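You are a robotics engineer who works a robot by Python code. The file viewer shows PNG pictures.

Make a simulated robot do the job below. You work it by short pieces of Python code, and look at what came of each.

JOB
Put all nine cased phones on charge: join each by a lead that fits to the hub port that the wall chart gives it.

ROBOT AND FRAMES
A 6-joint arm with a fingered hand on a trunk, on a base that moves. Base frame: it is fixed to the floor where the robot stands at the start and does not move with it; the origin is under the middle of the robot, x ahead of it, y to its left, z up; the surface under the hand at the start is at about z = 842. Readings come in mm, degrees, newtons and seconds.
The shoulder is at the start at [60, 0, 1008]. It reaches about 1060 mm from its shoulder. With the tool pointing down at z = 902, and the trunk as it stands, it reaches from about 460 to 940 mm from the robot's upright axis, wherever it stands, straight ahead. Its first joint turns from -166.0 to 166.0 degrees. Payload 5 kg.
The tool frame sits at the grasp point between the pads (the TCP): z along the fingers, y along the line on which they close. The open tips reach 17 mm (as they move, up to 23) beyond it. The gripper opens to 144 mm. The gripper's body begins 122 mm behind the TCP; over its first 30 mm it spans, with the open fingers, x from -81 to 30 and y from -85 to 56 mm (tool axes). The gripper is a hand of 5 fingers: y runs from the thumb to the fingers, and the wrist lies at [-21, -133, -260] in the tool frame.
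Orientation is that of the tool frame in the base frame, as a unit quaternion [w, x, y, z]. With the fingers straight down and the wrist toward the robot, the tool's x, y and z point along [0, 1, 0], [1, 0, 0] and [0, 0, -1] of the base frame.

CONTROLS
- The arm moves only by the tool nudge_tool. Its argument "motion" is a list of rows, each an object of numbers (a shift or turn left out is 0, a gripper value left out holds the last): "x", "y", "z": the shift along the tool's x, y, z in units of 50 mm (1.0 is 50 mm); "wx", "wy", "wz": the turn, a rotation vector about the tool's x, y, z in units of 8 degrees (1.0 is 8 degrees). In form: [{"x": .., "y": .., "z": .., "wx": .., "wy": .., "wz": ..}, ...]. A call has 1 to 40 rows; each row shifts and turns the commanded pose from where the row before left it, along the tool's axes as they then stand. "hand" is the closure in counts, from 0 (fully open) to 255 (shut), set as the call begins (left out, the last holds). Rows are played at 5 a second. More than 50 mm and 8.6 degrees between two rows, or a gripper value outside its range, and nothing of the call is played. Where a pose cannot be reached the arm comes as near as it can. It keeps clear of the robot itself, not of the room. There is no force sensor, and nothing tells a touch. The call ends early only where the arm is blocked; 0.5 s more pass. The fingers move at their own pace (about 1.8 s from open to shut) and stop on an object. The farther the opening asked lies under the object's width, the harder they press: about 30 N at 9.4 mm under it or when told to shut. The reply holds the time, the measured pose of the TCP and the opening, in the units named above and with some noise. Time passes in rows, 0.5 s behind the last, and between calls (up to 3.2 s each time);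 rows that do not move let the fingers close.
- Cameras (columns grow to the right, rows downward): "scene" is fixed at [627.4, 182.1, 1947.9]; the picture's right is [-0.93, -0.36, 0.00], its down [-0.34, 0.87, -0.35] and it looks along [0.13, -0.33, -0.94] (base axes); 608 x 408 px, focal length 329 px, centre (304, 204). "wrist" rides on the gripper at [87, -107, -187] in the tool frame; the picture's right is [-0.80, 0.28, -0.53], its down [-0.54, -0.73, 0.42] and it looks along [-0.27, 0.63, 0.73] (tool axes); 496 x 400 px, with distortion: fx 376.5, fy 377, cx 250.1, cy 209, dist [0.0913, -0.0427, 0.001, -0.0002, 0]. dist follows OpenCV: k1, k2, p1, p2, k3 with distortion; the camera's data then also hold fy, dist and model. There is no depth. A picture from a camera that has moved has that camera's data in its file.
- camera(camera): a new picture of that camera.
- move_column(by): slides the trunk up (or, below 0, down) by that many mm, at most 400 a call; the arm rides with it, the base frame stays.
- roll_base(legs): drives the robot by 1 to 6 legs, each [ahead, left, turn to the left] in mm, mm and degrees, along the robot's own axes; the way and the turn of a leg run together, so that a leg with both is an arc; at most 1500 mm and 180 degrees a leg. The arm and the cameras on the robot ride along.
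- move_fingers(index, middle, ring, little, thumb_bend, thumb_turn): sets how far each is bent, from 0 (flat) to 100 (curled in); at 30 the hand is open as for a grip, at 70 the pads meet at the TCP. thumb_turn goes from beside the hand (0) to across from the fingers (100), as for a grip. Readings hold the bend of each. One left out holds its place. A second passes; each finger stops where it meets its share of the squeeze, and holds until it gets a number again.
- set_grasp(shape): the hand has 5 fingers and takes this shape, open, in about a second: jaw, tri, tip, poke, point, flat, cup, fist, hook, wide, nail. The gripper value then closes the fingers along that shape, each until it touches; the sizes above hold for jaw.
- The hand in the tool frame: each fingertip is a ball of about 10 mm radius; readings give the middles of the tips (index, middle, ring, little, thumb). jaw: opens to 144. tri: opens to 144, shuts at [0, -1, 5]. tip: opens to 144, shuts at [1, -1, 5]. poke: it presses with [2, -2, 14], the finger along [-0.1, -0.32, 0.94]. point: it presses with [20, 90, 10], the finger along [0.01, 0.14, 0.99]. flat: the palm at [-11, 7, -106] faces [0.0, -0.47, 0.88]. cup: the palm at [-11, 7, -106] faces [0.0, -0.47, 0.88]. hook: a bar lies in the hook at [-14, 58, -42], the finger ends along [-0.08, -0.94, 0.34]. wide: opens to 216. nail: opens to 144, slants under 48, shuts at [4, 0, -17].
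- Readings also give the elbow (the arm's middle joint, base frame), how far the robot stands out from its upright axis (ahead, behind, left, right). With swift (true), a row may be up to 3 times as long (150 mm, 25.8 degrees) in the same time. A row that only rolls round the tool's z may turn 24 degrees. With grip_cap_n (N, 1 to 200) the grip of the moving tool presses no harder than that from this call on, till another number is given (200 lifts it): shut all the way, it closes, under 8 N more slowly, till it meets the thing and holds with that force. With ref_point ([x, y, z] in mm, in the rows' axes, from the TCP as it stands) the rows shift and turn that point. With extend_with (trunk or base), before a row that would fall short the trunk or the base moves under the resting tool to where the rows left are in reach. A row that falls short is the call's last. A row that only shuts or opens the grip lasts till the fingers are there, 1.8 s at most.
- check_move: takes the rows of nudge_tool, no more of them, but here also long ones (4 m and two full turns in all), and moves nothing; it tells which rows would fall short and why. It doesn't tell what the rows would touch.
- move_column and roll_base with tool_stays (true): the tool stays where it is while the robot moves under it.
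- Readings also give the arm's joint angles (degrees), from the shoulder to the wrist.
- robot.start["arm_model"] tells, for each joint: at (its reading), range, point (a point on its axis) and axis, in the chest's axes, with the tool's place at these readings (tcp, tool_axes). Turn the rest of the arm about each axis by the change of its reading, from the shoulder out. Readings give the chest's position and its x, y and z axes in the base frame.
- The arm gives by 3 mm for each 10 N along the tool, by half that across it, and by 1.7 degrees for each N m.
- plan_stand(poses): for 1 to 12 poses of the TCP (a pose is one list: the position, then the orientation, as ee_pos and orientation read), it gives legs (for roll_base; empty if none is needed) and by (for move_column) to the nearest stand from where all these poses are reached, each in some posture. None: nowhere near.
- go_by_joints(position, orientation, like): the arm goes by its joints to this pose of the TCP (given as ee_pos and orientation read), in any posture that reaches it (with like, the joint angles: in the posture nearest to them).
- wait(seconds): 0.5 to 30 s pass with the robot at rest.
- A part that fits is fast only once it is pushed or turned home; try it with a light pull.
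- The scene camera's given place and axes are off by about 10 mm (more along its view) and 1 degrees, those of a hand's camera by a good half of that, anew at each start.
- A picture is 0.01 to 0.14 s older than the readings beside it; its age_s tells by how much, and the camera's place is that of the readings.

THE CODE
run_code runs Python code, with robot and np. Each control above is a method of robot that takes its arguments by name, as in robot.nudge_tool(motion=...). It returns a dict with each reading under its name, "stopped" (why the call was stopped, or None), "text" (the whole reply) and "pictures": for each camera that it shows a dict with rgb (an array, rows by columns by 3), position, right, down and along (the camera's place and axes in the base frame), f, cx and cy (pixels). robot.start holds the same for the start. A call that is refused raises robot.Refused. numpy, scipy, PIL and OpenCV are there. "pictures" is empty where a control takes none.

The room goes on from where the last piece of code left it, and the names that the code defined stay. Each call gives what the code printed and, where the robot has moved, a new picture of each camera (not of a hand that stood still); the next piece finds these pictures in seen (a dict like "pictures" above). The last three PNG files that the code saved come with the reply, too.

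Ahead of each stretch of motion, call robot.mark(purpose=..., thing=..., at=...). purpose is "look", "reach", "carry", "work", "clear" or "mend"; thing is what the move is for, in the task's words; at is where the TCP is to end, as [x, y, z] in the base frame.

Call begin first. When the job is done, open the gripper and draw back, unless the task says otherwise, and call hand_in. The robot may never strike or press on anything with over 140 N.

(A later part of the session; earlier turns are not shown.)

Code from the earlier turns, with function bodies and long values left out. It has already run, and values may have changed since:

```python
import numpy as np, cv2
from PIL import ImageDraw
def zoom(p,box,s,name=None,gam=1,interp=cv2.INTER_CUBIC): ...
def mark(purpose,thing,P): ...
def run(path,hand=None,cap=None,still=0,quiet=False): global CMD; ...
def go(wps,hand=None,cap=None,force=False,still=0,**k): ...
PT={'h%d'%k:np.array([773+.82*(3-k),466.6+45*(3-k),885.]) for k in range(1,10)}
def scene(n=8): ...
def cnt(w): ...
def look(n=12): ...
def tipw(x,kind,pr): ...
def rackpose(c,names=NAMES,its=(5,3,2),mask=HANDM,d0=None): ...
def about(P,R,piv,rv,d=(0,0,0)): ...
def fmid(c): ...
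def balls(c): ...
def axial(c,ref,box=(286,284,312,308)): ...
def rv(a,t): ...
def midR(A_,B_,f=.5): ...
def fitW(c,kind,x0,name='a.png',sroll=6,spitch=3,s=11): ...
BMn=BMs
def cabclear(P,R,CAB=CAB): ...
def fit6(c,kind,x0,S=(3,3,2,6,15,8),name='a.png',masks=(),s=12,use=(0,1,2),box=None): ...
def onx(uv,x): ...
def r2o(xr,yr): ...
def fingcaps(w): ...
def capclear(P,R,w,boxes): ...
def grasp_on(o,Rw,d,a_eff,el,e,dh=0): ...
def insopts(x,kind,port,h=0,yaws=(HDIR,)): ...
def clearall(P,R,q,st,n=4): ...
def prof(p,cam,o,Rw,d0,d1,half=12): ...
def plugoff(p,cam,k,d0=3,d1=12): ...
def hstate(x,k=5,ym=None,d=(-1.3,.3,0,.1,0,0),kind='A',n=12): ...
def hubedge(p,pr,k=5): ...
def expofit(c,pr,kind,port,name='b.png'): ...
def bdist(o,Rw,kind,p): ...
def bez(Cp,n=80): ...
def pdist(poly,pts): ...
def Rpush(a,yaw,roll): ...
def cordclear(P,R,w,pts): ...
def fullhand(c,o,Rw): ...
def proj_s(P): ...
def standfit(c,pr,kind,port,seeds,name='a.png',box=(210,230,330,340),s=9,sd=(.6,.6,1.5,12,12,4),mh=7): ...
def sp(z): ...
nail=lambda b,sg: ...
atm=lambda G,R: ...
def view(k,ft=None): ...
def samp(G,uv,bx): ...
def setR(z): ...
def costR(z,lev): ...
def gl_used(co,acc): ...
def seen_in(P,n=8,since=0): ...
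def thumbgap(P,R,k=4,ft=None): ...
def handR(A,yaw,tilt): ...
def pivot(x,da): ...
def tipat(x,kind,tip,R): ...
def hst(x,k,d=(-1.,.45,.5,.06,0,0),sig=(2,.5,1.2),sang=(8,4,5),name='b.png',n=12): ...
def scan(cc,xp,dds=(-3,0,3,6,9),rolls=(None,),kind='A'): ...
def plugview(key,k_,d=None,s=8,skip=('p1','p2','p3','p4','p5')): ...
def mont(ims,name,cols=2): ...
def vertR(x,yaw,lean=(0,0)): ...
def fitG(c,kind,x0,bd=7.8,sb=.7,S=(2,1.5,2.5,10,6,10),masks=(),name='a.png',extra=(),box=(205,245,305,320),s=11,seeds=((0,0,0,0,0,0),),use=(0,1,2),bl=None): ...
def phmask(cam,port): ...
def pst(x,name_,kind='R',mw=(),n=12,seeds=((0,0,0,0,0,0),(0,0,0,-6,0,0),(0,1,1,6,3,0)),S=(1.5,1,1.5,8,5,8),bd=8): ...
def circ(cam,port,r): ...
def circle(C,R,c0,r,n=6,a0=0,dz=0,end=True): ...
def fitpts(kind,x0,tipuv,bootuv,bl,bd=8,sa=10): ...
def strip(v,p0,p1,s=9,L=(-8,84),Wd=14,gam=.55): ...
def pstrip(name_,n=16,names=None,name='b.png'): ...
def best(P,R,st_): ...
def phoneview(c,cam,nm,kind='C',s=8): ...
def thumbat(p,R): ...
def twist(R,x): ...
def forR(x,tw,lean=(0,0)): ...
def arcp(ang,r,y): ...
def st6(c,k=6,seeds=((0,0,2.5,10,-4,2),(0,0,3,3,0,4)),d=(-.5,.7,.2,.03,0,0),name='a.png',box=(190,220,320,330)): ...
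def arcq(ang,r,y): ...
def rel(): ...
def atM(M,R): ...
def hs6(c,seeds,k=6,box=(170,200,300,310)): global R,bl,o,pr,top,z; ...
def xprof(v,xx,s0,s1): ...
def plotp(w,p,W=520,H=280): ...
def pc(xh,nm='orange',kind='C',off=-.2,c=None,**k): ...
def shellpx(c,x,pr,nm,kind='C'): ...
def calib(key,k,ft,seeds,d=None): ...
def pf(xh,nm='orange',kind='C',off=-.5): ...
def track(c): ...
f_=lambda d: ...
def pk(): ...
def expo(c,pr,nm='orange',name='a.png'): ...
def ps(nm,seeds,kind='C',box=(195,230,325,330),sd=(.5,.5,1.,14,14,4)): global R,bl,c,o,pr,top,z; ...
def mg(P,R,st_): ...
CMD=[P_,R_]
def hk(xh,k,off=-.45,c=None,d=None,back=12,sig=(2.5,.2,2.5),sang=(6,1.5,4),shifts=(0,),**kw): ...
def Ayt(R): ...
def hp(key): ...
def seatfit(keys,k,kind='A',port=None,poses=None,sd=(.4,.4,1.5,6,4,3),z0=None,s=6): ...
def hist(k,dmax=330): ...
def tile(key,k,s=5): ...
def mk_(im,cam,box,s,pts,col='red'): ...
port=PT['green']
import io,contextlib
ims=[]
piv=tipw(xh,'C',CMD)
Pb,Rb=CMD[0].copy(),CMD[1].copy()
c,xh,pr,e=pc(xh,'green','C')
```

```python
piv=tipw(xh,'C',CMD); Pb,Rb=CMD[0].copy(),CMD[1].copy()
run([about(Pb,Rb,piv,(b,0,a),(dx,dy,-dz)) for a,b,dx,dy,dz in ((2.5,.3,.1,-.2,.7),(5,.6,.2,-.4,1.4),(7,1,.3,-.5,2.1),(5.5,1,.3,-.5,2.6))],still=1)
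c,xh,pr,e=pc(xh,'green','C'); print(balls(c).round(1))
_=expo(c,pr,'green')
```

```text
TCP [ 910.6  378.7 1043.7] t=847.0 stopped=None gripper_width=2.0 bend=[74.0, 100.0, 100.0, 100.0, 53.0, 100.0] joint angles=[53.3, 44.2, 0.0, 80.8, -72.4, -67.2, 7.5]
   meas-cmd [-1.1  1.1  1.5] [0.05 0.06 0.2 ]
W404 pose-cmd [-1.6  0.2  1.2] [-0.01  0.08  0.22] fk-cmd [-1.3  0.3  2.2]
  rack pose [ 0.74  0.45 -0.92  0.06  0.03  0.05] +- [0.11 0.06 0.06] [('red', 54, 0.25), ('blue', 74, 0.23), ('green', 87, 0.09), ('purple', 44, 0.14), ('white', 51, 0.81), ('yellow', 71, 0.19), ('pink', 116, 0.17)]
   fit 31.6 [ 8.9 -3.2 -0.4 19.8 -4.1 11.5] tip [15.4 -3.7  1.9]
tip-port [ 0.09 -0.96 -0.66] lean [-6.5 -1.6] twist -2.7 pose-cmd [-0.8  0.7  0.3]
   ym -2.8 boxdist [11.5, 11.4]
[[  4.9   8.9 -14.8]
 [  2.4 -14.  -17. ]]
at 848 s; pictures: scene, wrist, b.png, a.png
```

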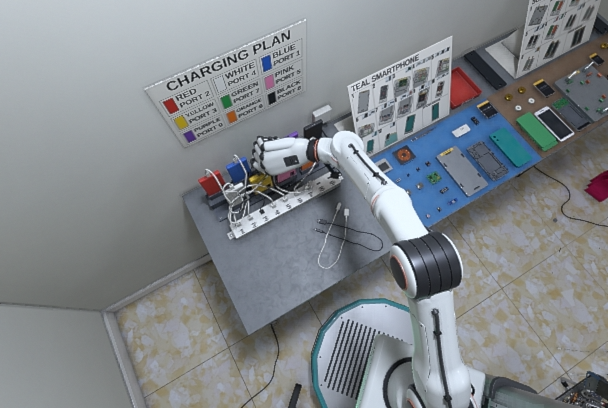

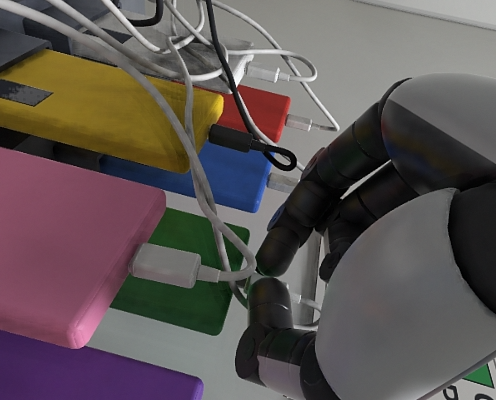

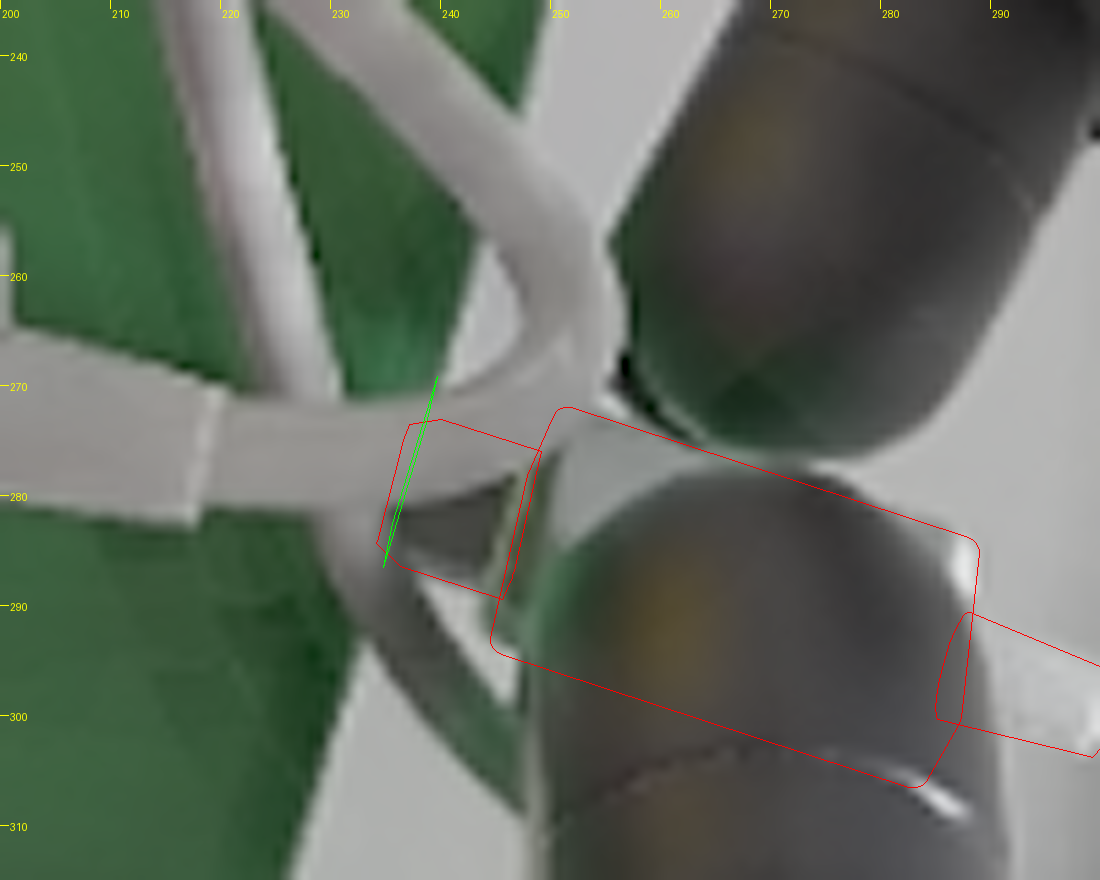

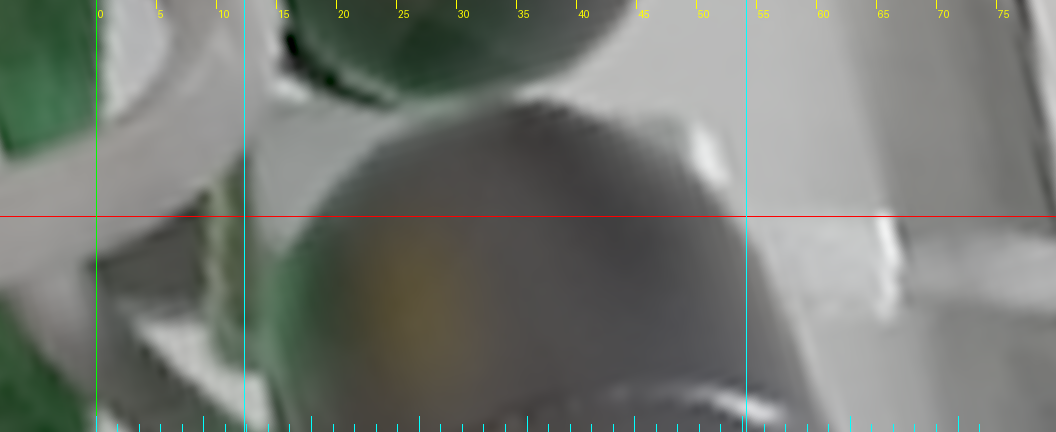

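```python
Pb,Rb=CMD[0].copy(),CMD[1].copy(); piv=tipw(xh,'C',CMD)
run([about(Pb,Rb,piv,(0,a,0),d) for a,d in ((0,(0,0,2.2)),(-1.5,(-.2,0,3.8)),(-3,(-.7,0,4.2)))],still=1)
c,xh,pr,e=pc(xh,'green','C',box=(210,240,310,320)); print(balls(c).round(1))
_=expo(c,pr,'green')
```

```text
TCP [ 909.4  378.1 1045.2] t=849.3 stopped=None gripper_width=0.2 bend=[75.0, 100.0, 100.0, 100.0, 54.0, 100.0] joint angles=[53.4, 43.8, 0.0, 82.8, -68.8, -67.9, 2.5]
   meas-cmd [-0.8  0.6 -1.4] [0.11 0.18 0.29]
W405 pose-cmd [-1.   0.5 -0.7] [0.08 0.17 0.27] fk-cmd [-1.   1.   0.4]
  rack pose [ 0.57  0.74  0.28  0.03  0.04 -0.02] +- [0.11 0.06 0.05] [('red', 52, 0.27), ('blue', 72, 0.21), ('green', 82, 0.08), ('purple', 42, 0.15), ('white', 53, 0.56), ('yellow', 75, 0.21), ('pink', 115, 0.17)]
   fit 35.2 [10.1 -3.3 -1.2 16.3 -3.3 11.6] tip [16.8 -3.7  0.8]
tip-port [-1.86 -0.54  2.02] lean [-7.2 -1.1] twist -2.8 pose-cmd [-0.4  1.3 -0.4]
   ym -3.0 boxdist [11.6, 11.6]
[[  5.2   8.  -15.7]
 [  3.6 -14.5 -17.2]]
at 849 s; pictures: scene, wrist, b.png, a.png
```

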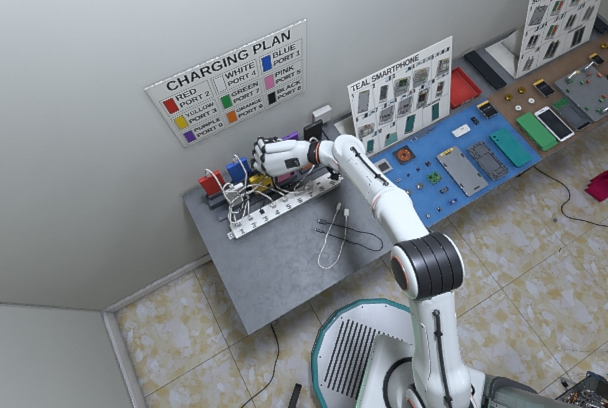

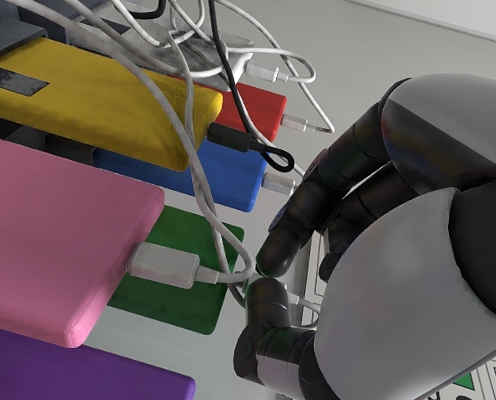

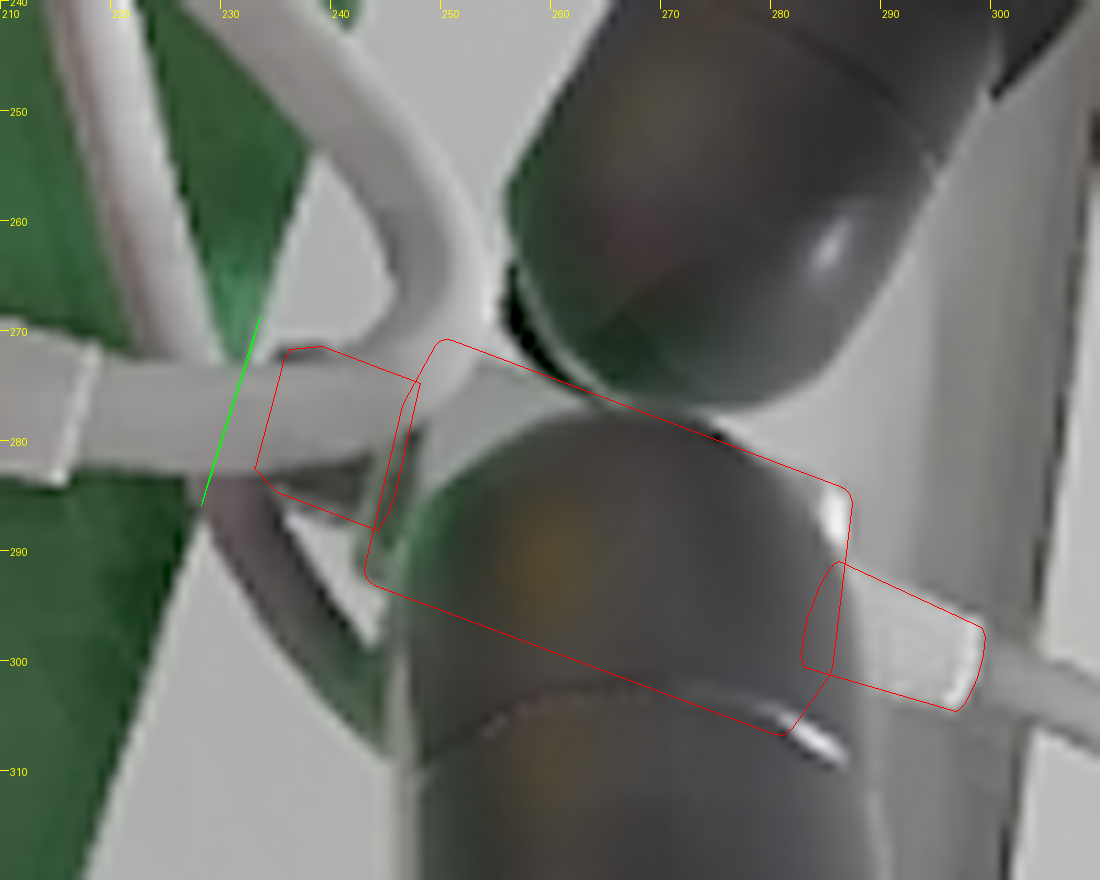

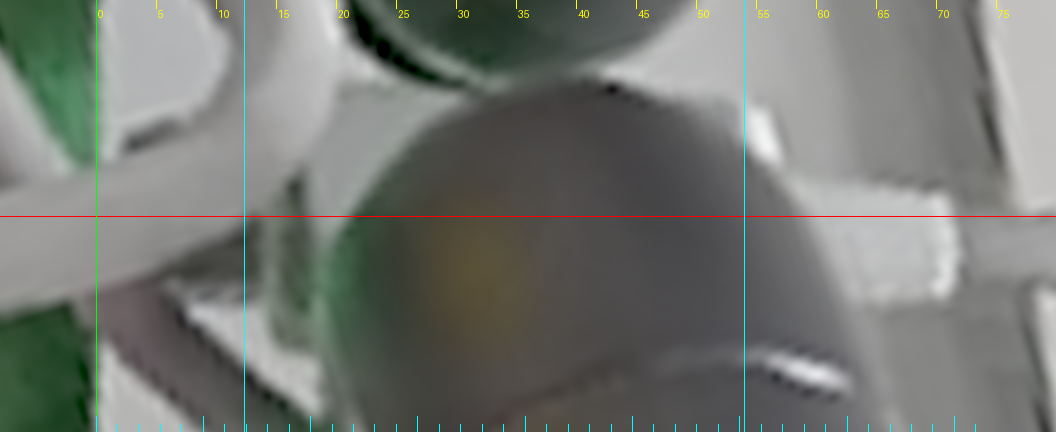

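```python
Pb,Rb=CMD[0].copy(),CMD[1].copy()
run([(Pb+d,Rb) for d in ((.6,.1,-1),(.6,.1,-2.4),(.6,.1,-3.6))],still=1)
c,xh,pr,e=pc(xh,'green','C',box=(210,240,310,320)); print(balls(c).round(1))
_=expo(c,pr,'green')
```

```text
TCP [ 909.3  378.7 1043.4] t=850.5 stopped=None gripper_width=0.2 bend=[75.0, 100.0, 100.0, 100.0, 54.0, 100.0] joint angles=[53.4, 44.1, 0.0, 82.7, -68.7, -67.9, 2.3]
   meas-cmd [-1.5  1.   0.4] [-0.01  0.14  0.07]
W406 pose-cmd [-1.7  0.8  0.9] [-0.    0.15  0.14] fk-cmd [-1.2  0.8  1.2]
  rack pose [ 1.01  0.39 -0.38  0.1   0.05  0.08] +- [0.12 0.06 0.06] [('red', 51, 0.3), ('blue', 71, 0.32), ('green', 82, 0.12), ('purple', 41, 0.16), ('white', 51, 0.48), ('yellow', 73, 0.2), ('pink', 120, 0.17)]
   fit 36.7 [ 9.2 -2.4 -0.3 16.8 -3.1 11.6] tip [15.8 -2.8  1.7]
tip-port [-0.44  0.46 -0.07] lean [-6.7 -0.9] twist -2.8 pose-cmd [-0.7  1.2  0.5]
   ym -2.1 boxdist [12.6, 12.8]
[[  4.6   9.5 -15.7]
 [  2.8 -14.4 -17.4]]
at 850 s; pictures: scene, wrist, b.png, a.png
```

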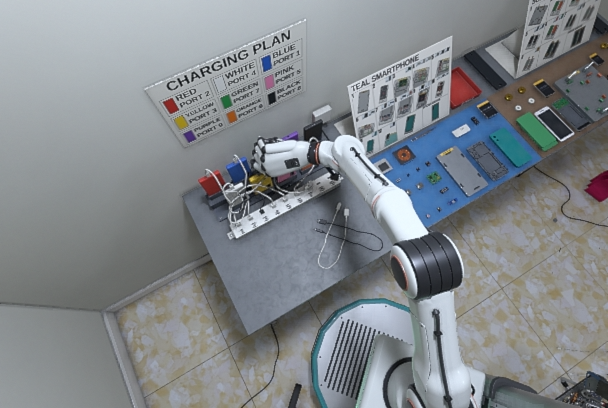

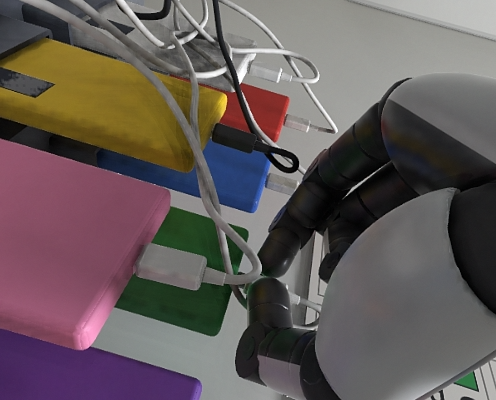

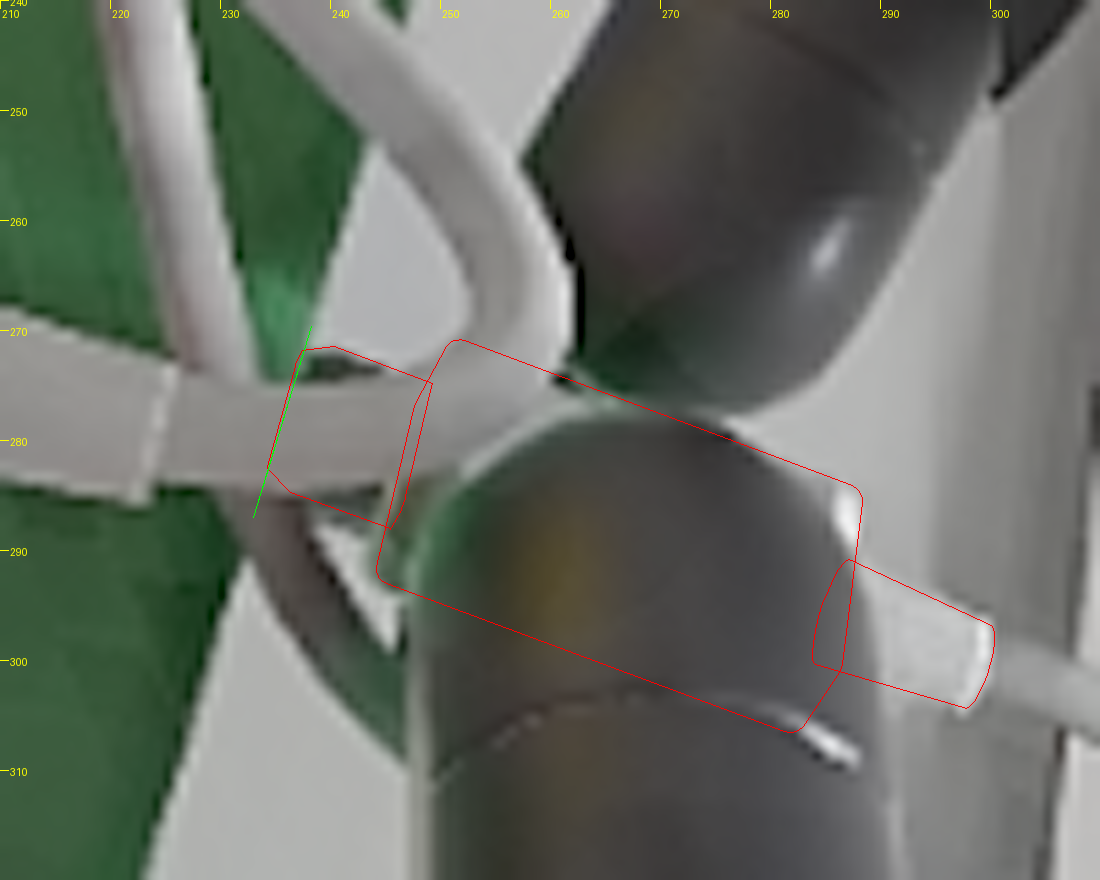

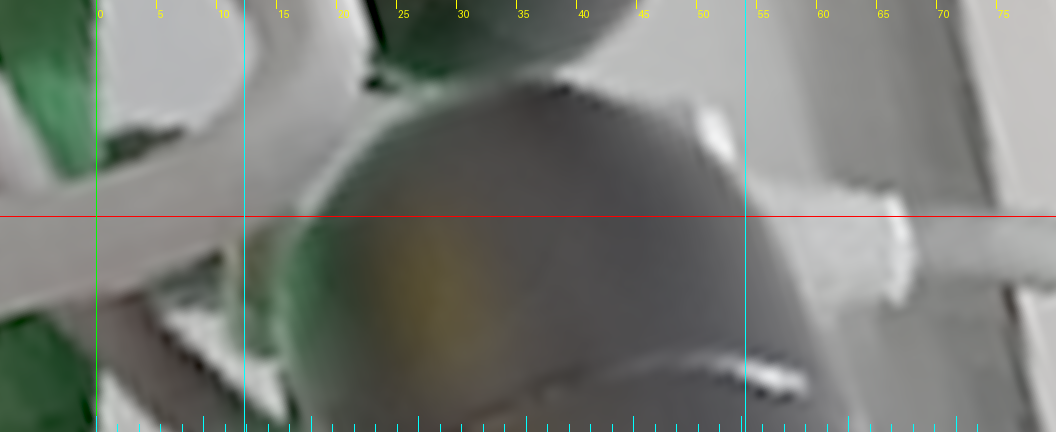

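```python
Pb,Rb=CMD[0].copy(),CMD[1].copy()
run([(Pb+d,Rb) for d in ((.1,0,-.8),(.2,0,-1.6))],still=1)
c,xh,pr,e=pc(xh,'green','C',box=(210,240,310,320),ym=-3.0); print(balls(c).round(1))
_=expo(c,pr,'green')
```

```text
TCP [ 909.4  378.6 1043. ] t=851.2 stopped=None gripper_width=0.2 bend=[74.0, 100.0, 100.0, 100.0, 55.0, 100.0] joint angles=[53.4, 44.2, 0.0, 82.6, -68.6, -67.9, 2.2]
   meas-cmd [-1.6  1.   1.6] [-0.03  0.12  0.32]
W407 pose-cmd [-1.8  0.7  2.1] [-0.02  0.12  0.27] fk-cmd [-0.7  0.6  2.7]
  rack pose [ 1.07  0.51 -0.45  0.11  0.05 -0.02] +- [0.11 0.06 0.06] [('red', 51, 0.3), ('blue', 70, 0.28), ('green', 82, 0.1), ('purple', 42, 0.18), ('white', 52, 0.87), ('yellow', 74, 0.19), ('pink', 122, 0.14)]
   fit 28.8 [10.1 -3.3 -1.2 18.3 -3.  12.1] tip [16.7 -3.7  0.9]
tip-port [-1.21 -0.41 -1.08] lean [-5.2 -0.6] twist -3.4 pose-cmd [-0.8  1.2  1.7]
   ym -3.0 boxdist [9.9, 10.6]
[[  4.1   9.4 -13.5]
 [  2.5 -13.9 -17.1]]
at 851 s; pictures: scene, wrist, b.png, a.png
```

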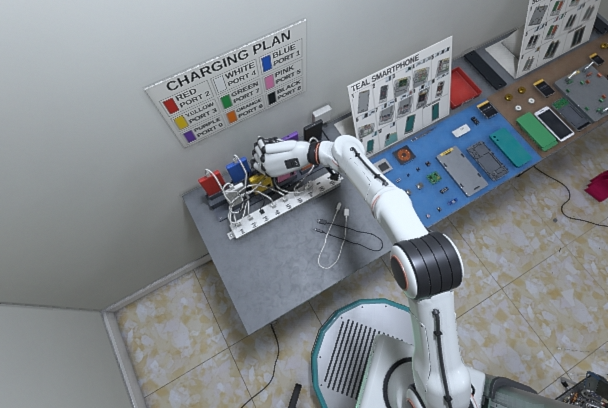

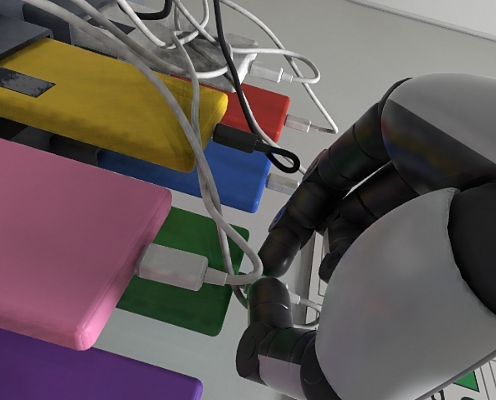

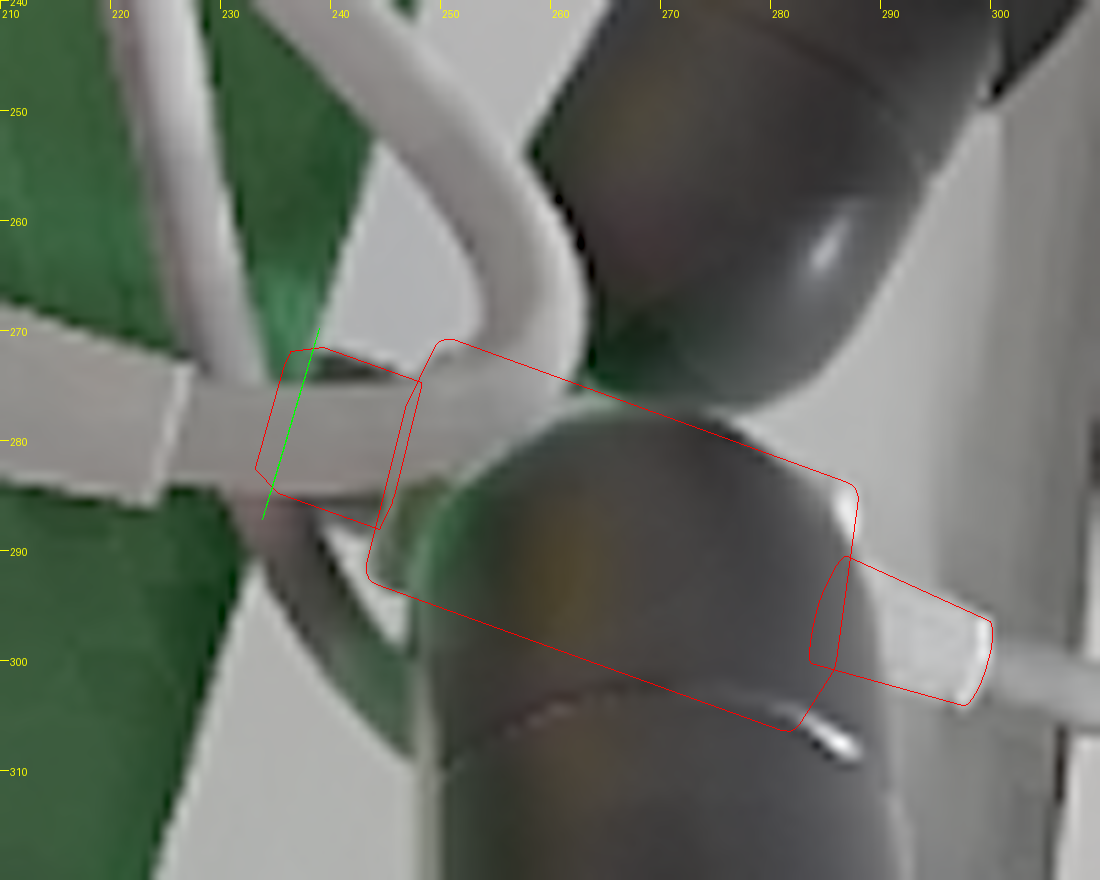

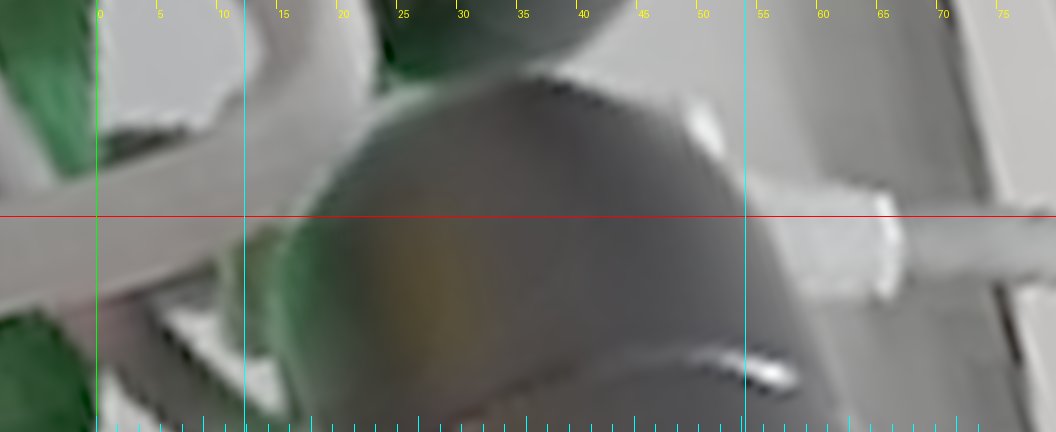

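```python
piv=tipw(xh,'C',CMD); Pb,Rb=CMD[0].copy(),CMD[1].copy()
run([about(Pb,Rb,piv,(0,0,a),(dx,dy,-dz)) for a,dx,dy,dz in ((-3,0,0,.3),(-1,-.2,-.2,.6),(3,-.3,-.3,.9),(4.5,-.4,-.3,1.3))],still=1)
c,xh,pr,e=pc(xh,'green','C',box=(210,240,310,320),ym=-3.0); print(balls(c).round(1))
_=expo(c,pr,'green')
```

```text
TCP [ 909.6  377.2 1039.2] t=852.7 stopped=None gripper_width=0.2 bend=[76.0, 100.0, 100.0, 100.0, 57.0, 100.0] joint angles=[54.5, 46.7, 0.0, 78.3, -71.3, -73.1, 6.0]
   meas-cmd [-0.7 -0.5 -0.9] [-0.11  0.27  0.09]
W408 pose-cmd [-0.8 -0.5 -1.1] [-0.18  0.26  0.1 ] fk-cmd [-0.9 -0.5  2.1]
  rack pose [-0.08  0.79  0.6   0.07 -0.01  0.03] +- [0.1  0.07 0.06] [('red', 48, 0.22), ('blue', 46, 0.11), ('green', 74, 0.16), ('purple', 62, 0.24), ('white', 45, 1.42), ('yellow', 67, 0.44), ('pink', 135, 0.27), ('orange', 7, 0.05)]
   fit 13.7 [10.4 -3.4 -0.5 20.3 -3.8 11.8] tip [16.9 -3.9  1.9]
tip-port [-0.92 -1.68 -5.1 ] lean [-3.1 -1.6] twist 1.1 pose-cmd [-0.9  0.3 -0.5]
   ym -1.5 boxdist [11.1, 9.4]
[[  5.7   4.5 -16.3]
 [  2.8  -9.  -17.7]]
at 853 s; pictures: scene, wrist, b.png, a.png
```

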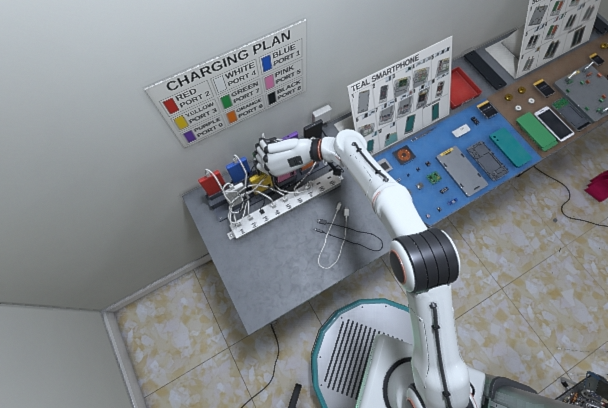

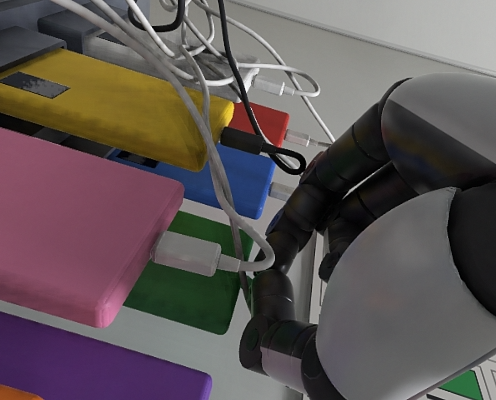

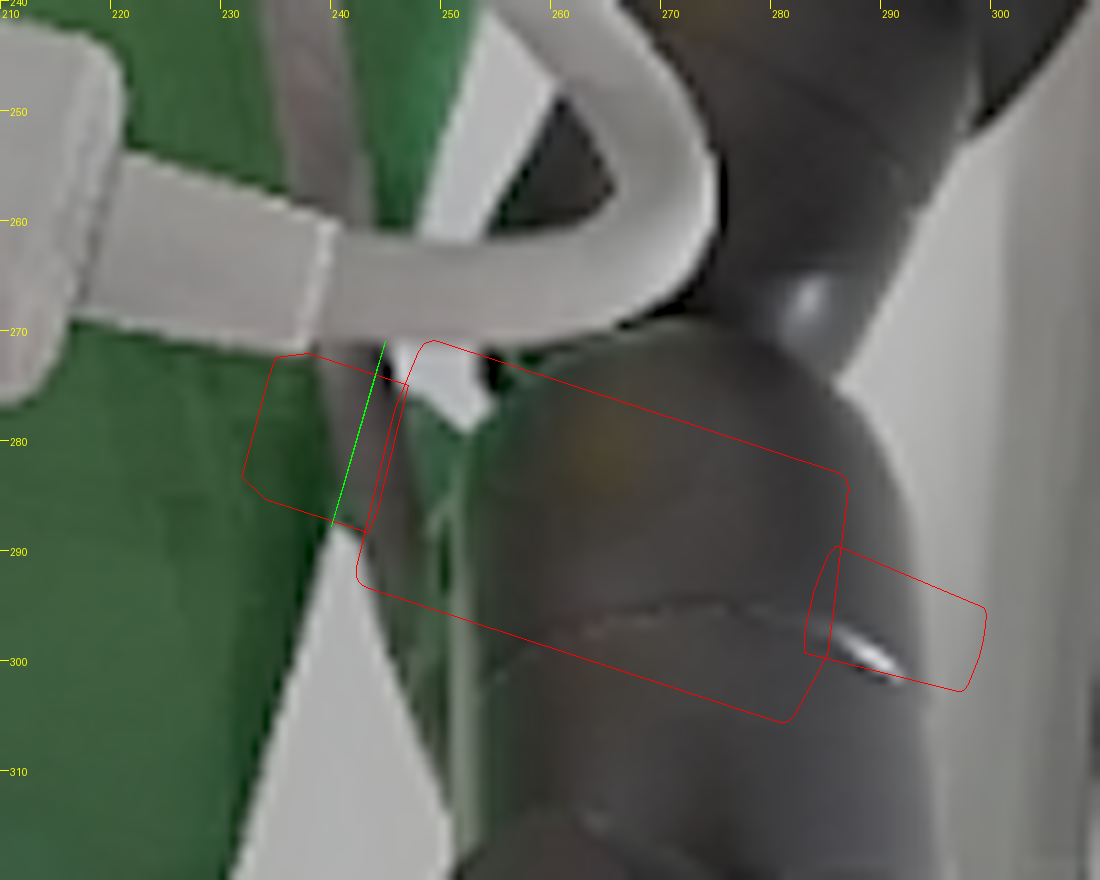

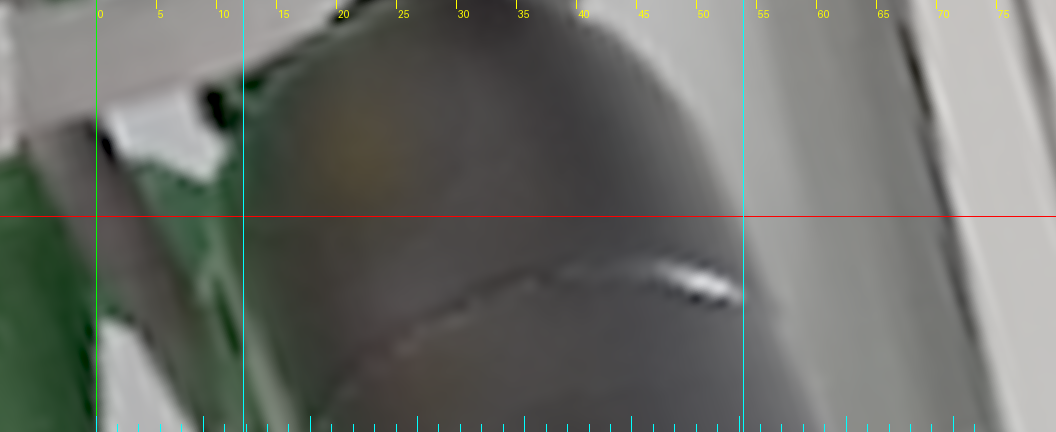

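```python
sc=scene(24)
box=np.array((235,115,305,175)); im=zoom(sc,box,15); mk_(im,sc,box,15,{k:PT[k] for k in ('green','purple')}).save('a.png')
c=look(24); zoom(c,(215,235,335,385),7,'b.png',gam=.6)
```

```text
W409 pose-cmd [-0.8 -0.5 -1.1] [-0.18  0.26  0.1 ] fk-cmd [-0.9 -0.5  2.1]
at 853 s; pictures: a.png, b.png
```

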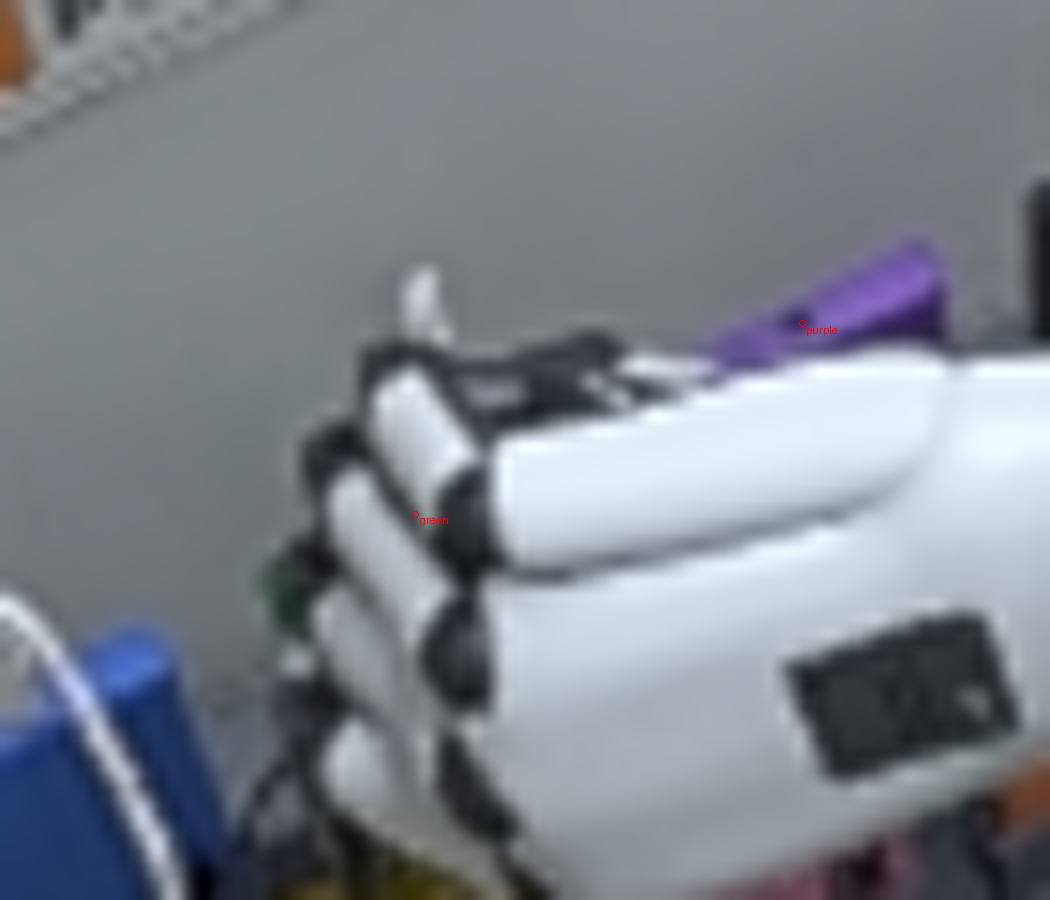

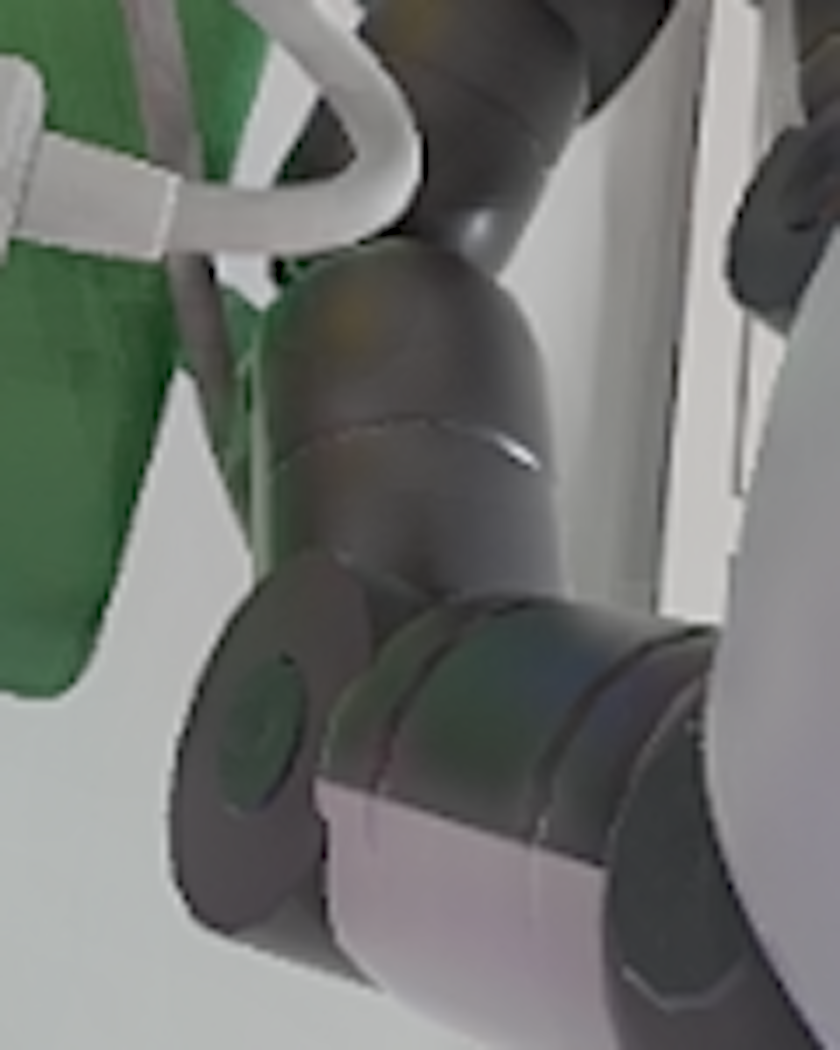

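```python
print(Ayt(CMD[1]),(CMD[0]+CMD[1]@BMn-port).round(1))
g1=atM(port+[-14.5,-1.5,19],handR(27,10,2)); g2=atM(port+[-14,-1.5,32],handR(38,5,2))
mark('mend','phone plug that tipped in the green phone\'s socket',g2[0])
go([g1],v=4,w=3)
go([g2],v=7,w=4,hand=cnt(16),still=1)
c=look(24); pr=rackpose(c); zoom(c,(180,225,310,345),8,'b.png',gam=.6)
sc=scene(24)
box=np.array((235,115,305,175)); im=zoom(sc,box,15); mk_(im,sc,box,15,{k:PT[k] for k in ('green','purple')}).save('a.png')
```

```text
[23.4 12.6  3. ] [-12.   -3.2  15.1]
  sim: rows 4 err 0.0 jump 2 margin 67 q5 68..72 clear 32 ('knuckle', 'back') q [ 54.  45.   0.  80. -75. -68.   9.]
TCP [ 906.8  380.1 1042.9] t=854.0 stopped=None gripper_width=0.2 bend=[76.0, 100.0, 100.0, 100.0, 57.0, 100.0] joint angles=[53.4, 44.3, 0.0, 79.8, -75.0, -68.3, 8.8]
   meas-cmd [-0.9  1.5 -0.1] [-0.12 -0.    0.1 ]
  sim: rows 5 err 0.0 jump 6 margin 68 q5 63..67 clear 35 ('knuckle', 'back') q [ 52.  43.   0.  75. -89. -63.  28.]
TCP [ 907.1  377.2 1052.3] t=855.5 stopped=None gripper_width=16.1 bend=[73.0, 93.0, 95.0, 96.0, 51.0, 100.0] joint angles=[51.6, 42.3, 0.0, 75.7, -88.8, -62.5, 28.2]
   meas-cmd [-0.2  0.  -0.6] [-0.12 -0.08  0.09]
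W410 pose-cmd [-0.2  0.2 -0.5] [-0.07 -0.01  0.03] fk-cmd [-1.   0.1  0.1]
  rack pose [-0.13  0.41 -0.05  0.07  0.   -0.01] +- [0.11 0.05 0.07] [('red', 65, 0.19), ('blue', 81, 0.15), ('green', 100, 0.08), ('purple', 49, 0.06), ('white', 74, 0.56), ('yellow', 95, 0.2), ('pink', 97, 0.22)]
at 855 s; pictures: scene, wrist, b.png, a.png
```

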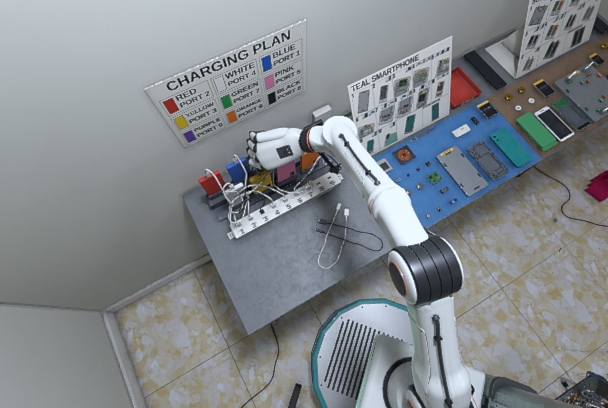

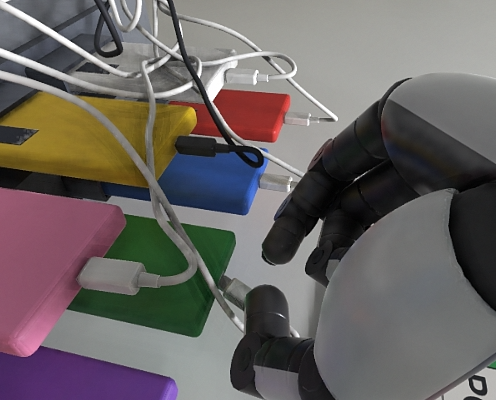

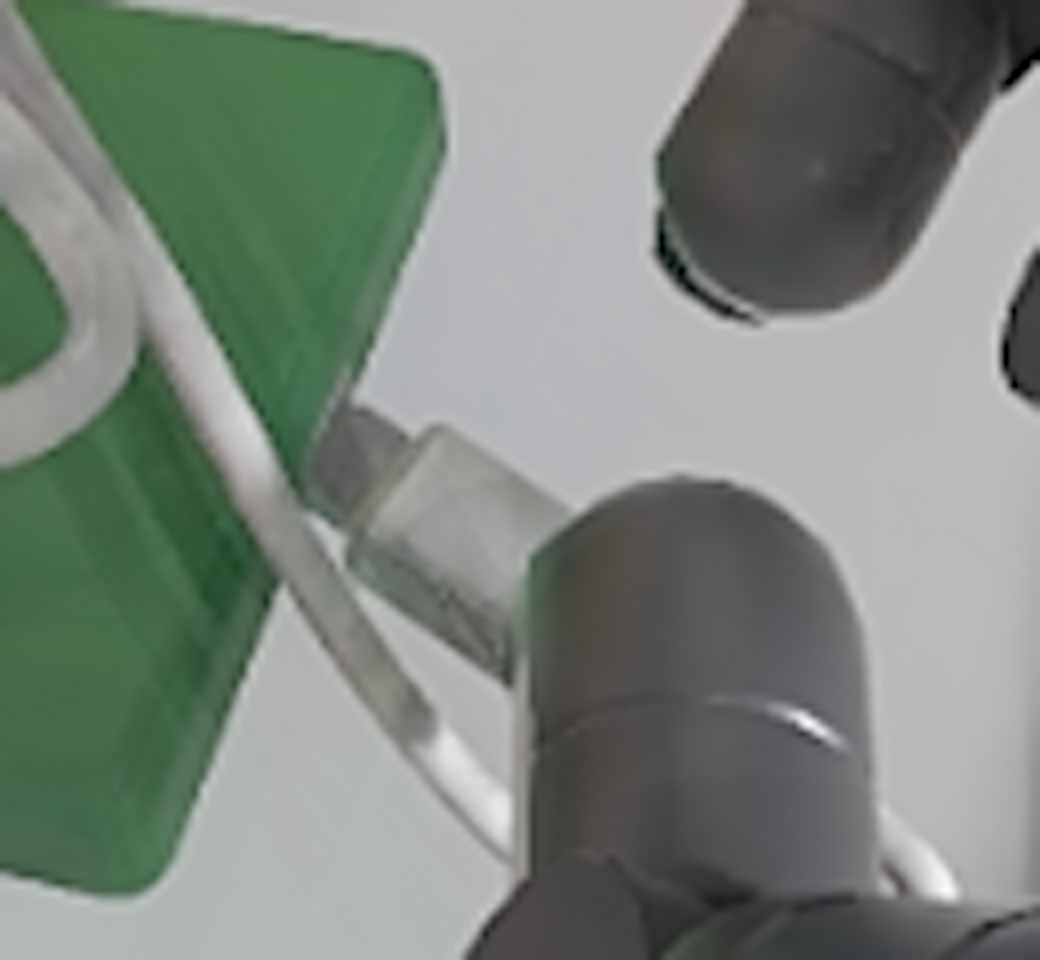

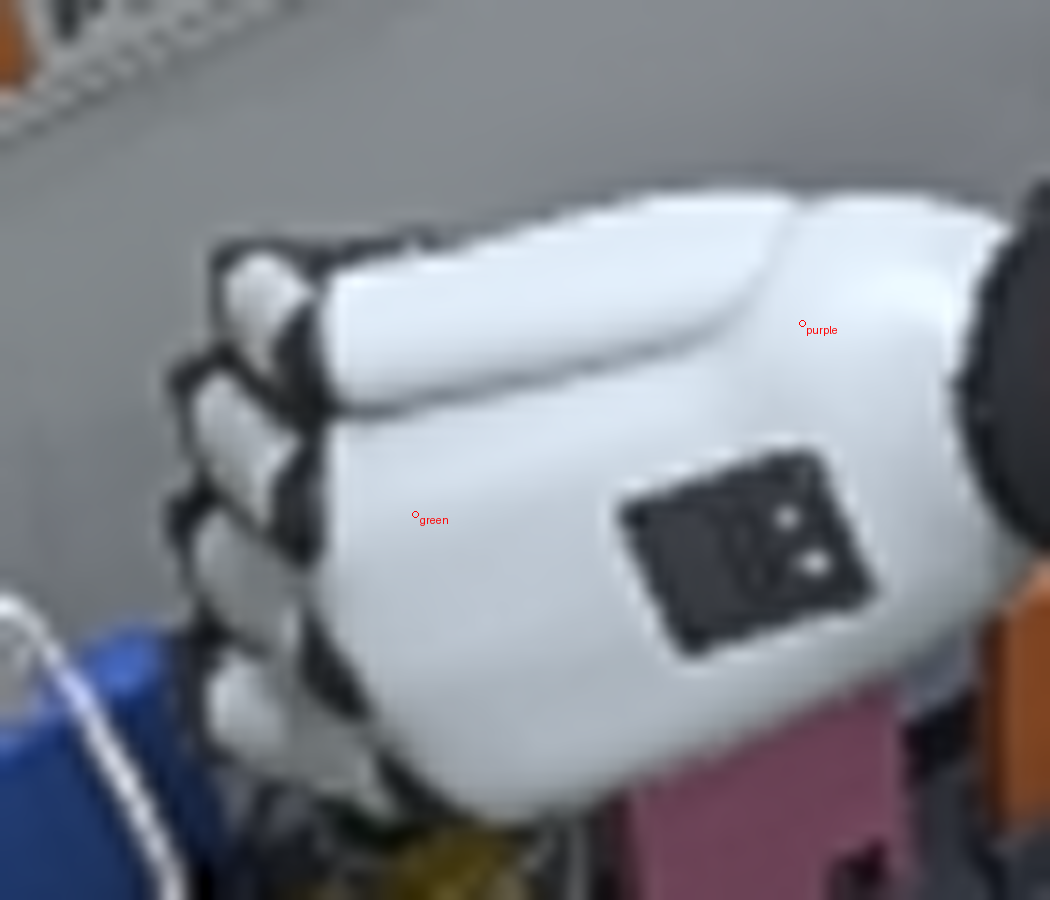

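```python
for sd_ in ((.6,.6,1.,25,10,5),):
    z,o,R=standfit(c,pr,'C',port,((0,0,1,20,0,0),(0,0,1,10,-6,0),(0,0,1.5,30,5,0),(0,0,1,0,-12,0)),box=(205,255,305,345),s=10,sd=sd_)
top=o-R[:,0]*23.3; bl=balls(c)@pr[1].T+pr[0]; print((top-port).round(1),(bl-port).round(1))
```

```text
stand [(np.float64(34.6), [0.1, 0.0, 0.7, 22.1, -13.6, -2.5]), (np.float64(33.7), [0.2, -0.1, 0.4, 27.0, -10.8, -1.7]), (np.float64(32.9), [0.6, 0.3, 0.5, 27.5, -10.9, -1.2])]
[11.4 -6.9 26.5] [[-14.3  18.8  30.9]
 [-13.3 -18.1  31.8]]
at 855 s; pictures: a.png
```

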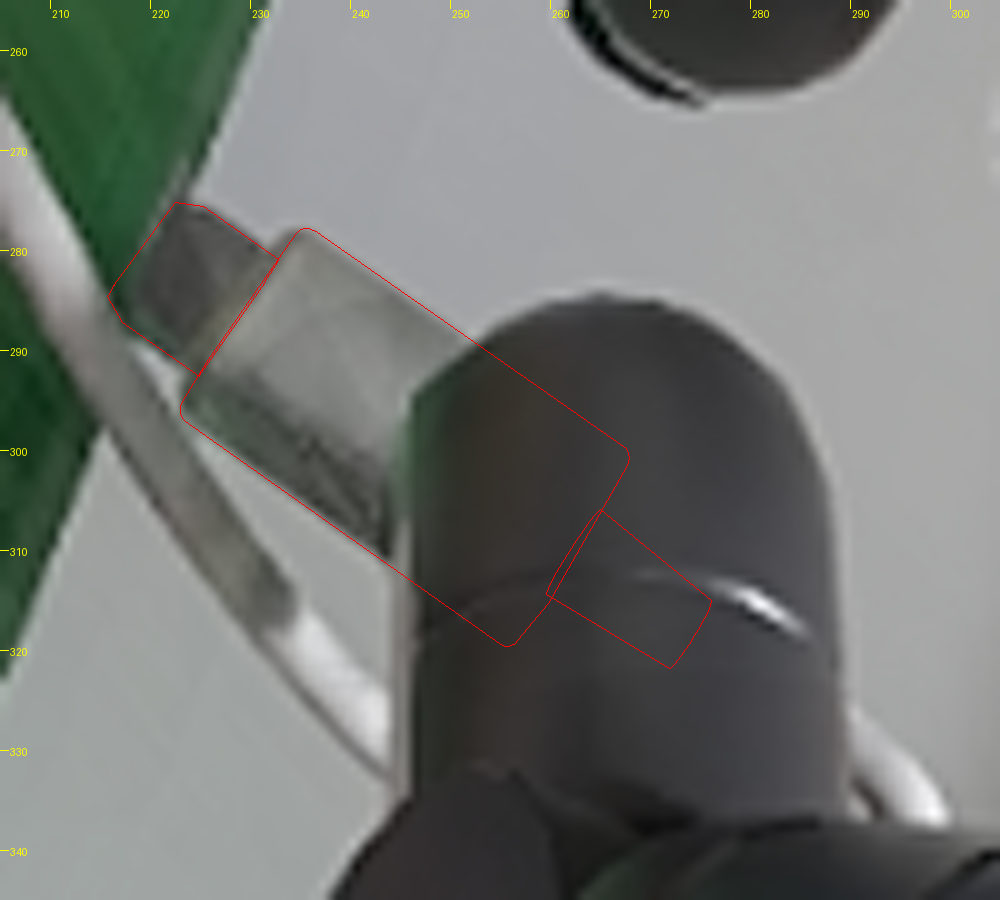

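```python
c410=c; pr410=pr
g=atM(port+[-8.5,-4,26.5],handR(36,-6,7))
go([g],v=6,w=4,hand=cnt(18),still=1)
c=look(24); pr=rackpose(c)
z,o,R=standfit(c,pr,'C',port,((0,0,.7,22,-13,-2),(0,0,.5,28,-10,0),(0,0,.7,15,-16,0)),box=(195,245,315,355),s=9,sd=(.6,.6,1.,25,10,5))
top=o-R[:,0]*23.3; bl=balls(c)@pr[1].T+pr[0]; print((top-port).round(1),(bl-port).round(1))
```

```text
sim: rows 6 err 0.0 jump 3 margin 63 q5 52..62 clear 34 ('knuckle', 'back') q [ 51.  40.   0.  84. -76. -52.  18.]
TCP [ 913.6  372.6 1048.5] t=857.0 stopped=None gripper_width=17.2 bend=[72.0, 93.0, 95.0, 96.0, 50.0, 100.0] joint angles=[50.4, 39.3, 0.0, 84.4, -76.1, -52.1, 17.8]
   meas-cmd [0.1 0.4 0.4] [-0.02  0.16  0.02]
W411 pose-cmd [-0.4  0.4  0.1] [ 0.01  0.11 -0.  ] fk-cmd [-0.5 -0.   1.2]
  rack pose [ 0.16  0.04 -0.7   0.15  0.11 -0.01] +- [0.11 0.05 0.07] [('red', 68, 0.16), ('blue', 82, 0.14), ('green', 102, 0.14), ('purple', 43, 0.08), ('white', 54, 0.34), ('yellow', 112, 0.4), ('pink', 90, 0.24)]
  stand [(np.float64(40.6), [0.0, 0.2, 1.2, 13.5, -18.6, 3.3]), (np.float64(39.5), [0.1, -0.0, 0.8, 27.8, -12.0, 6.2]), (np.float64(39.3), [0.0, 0.1, 0.7, 29.0, -11.9, -0.4])]
[ 6.9 -9.3 26.6] [[ -4.4  16.9  27.2]
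 [-10.7 -21.6  25.2]]
at 857 s; pictures: scene, wrist, a.png
```

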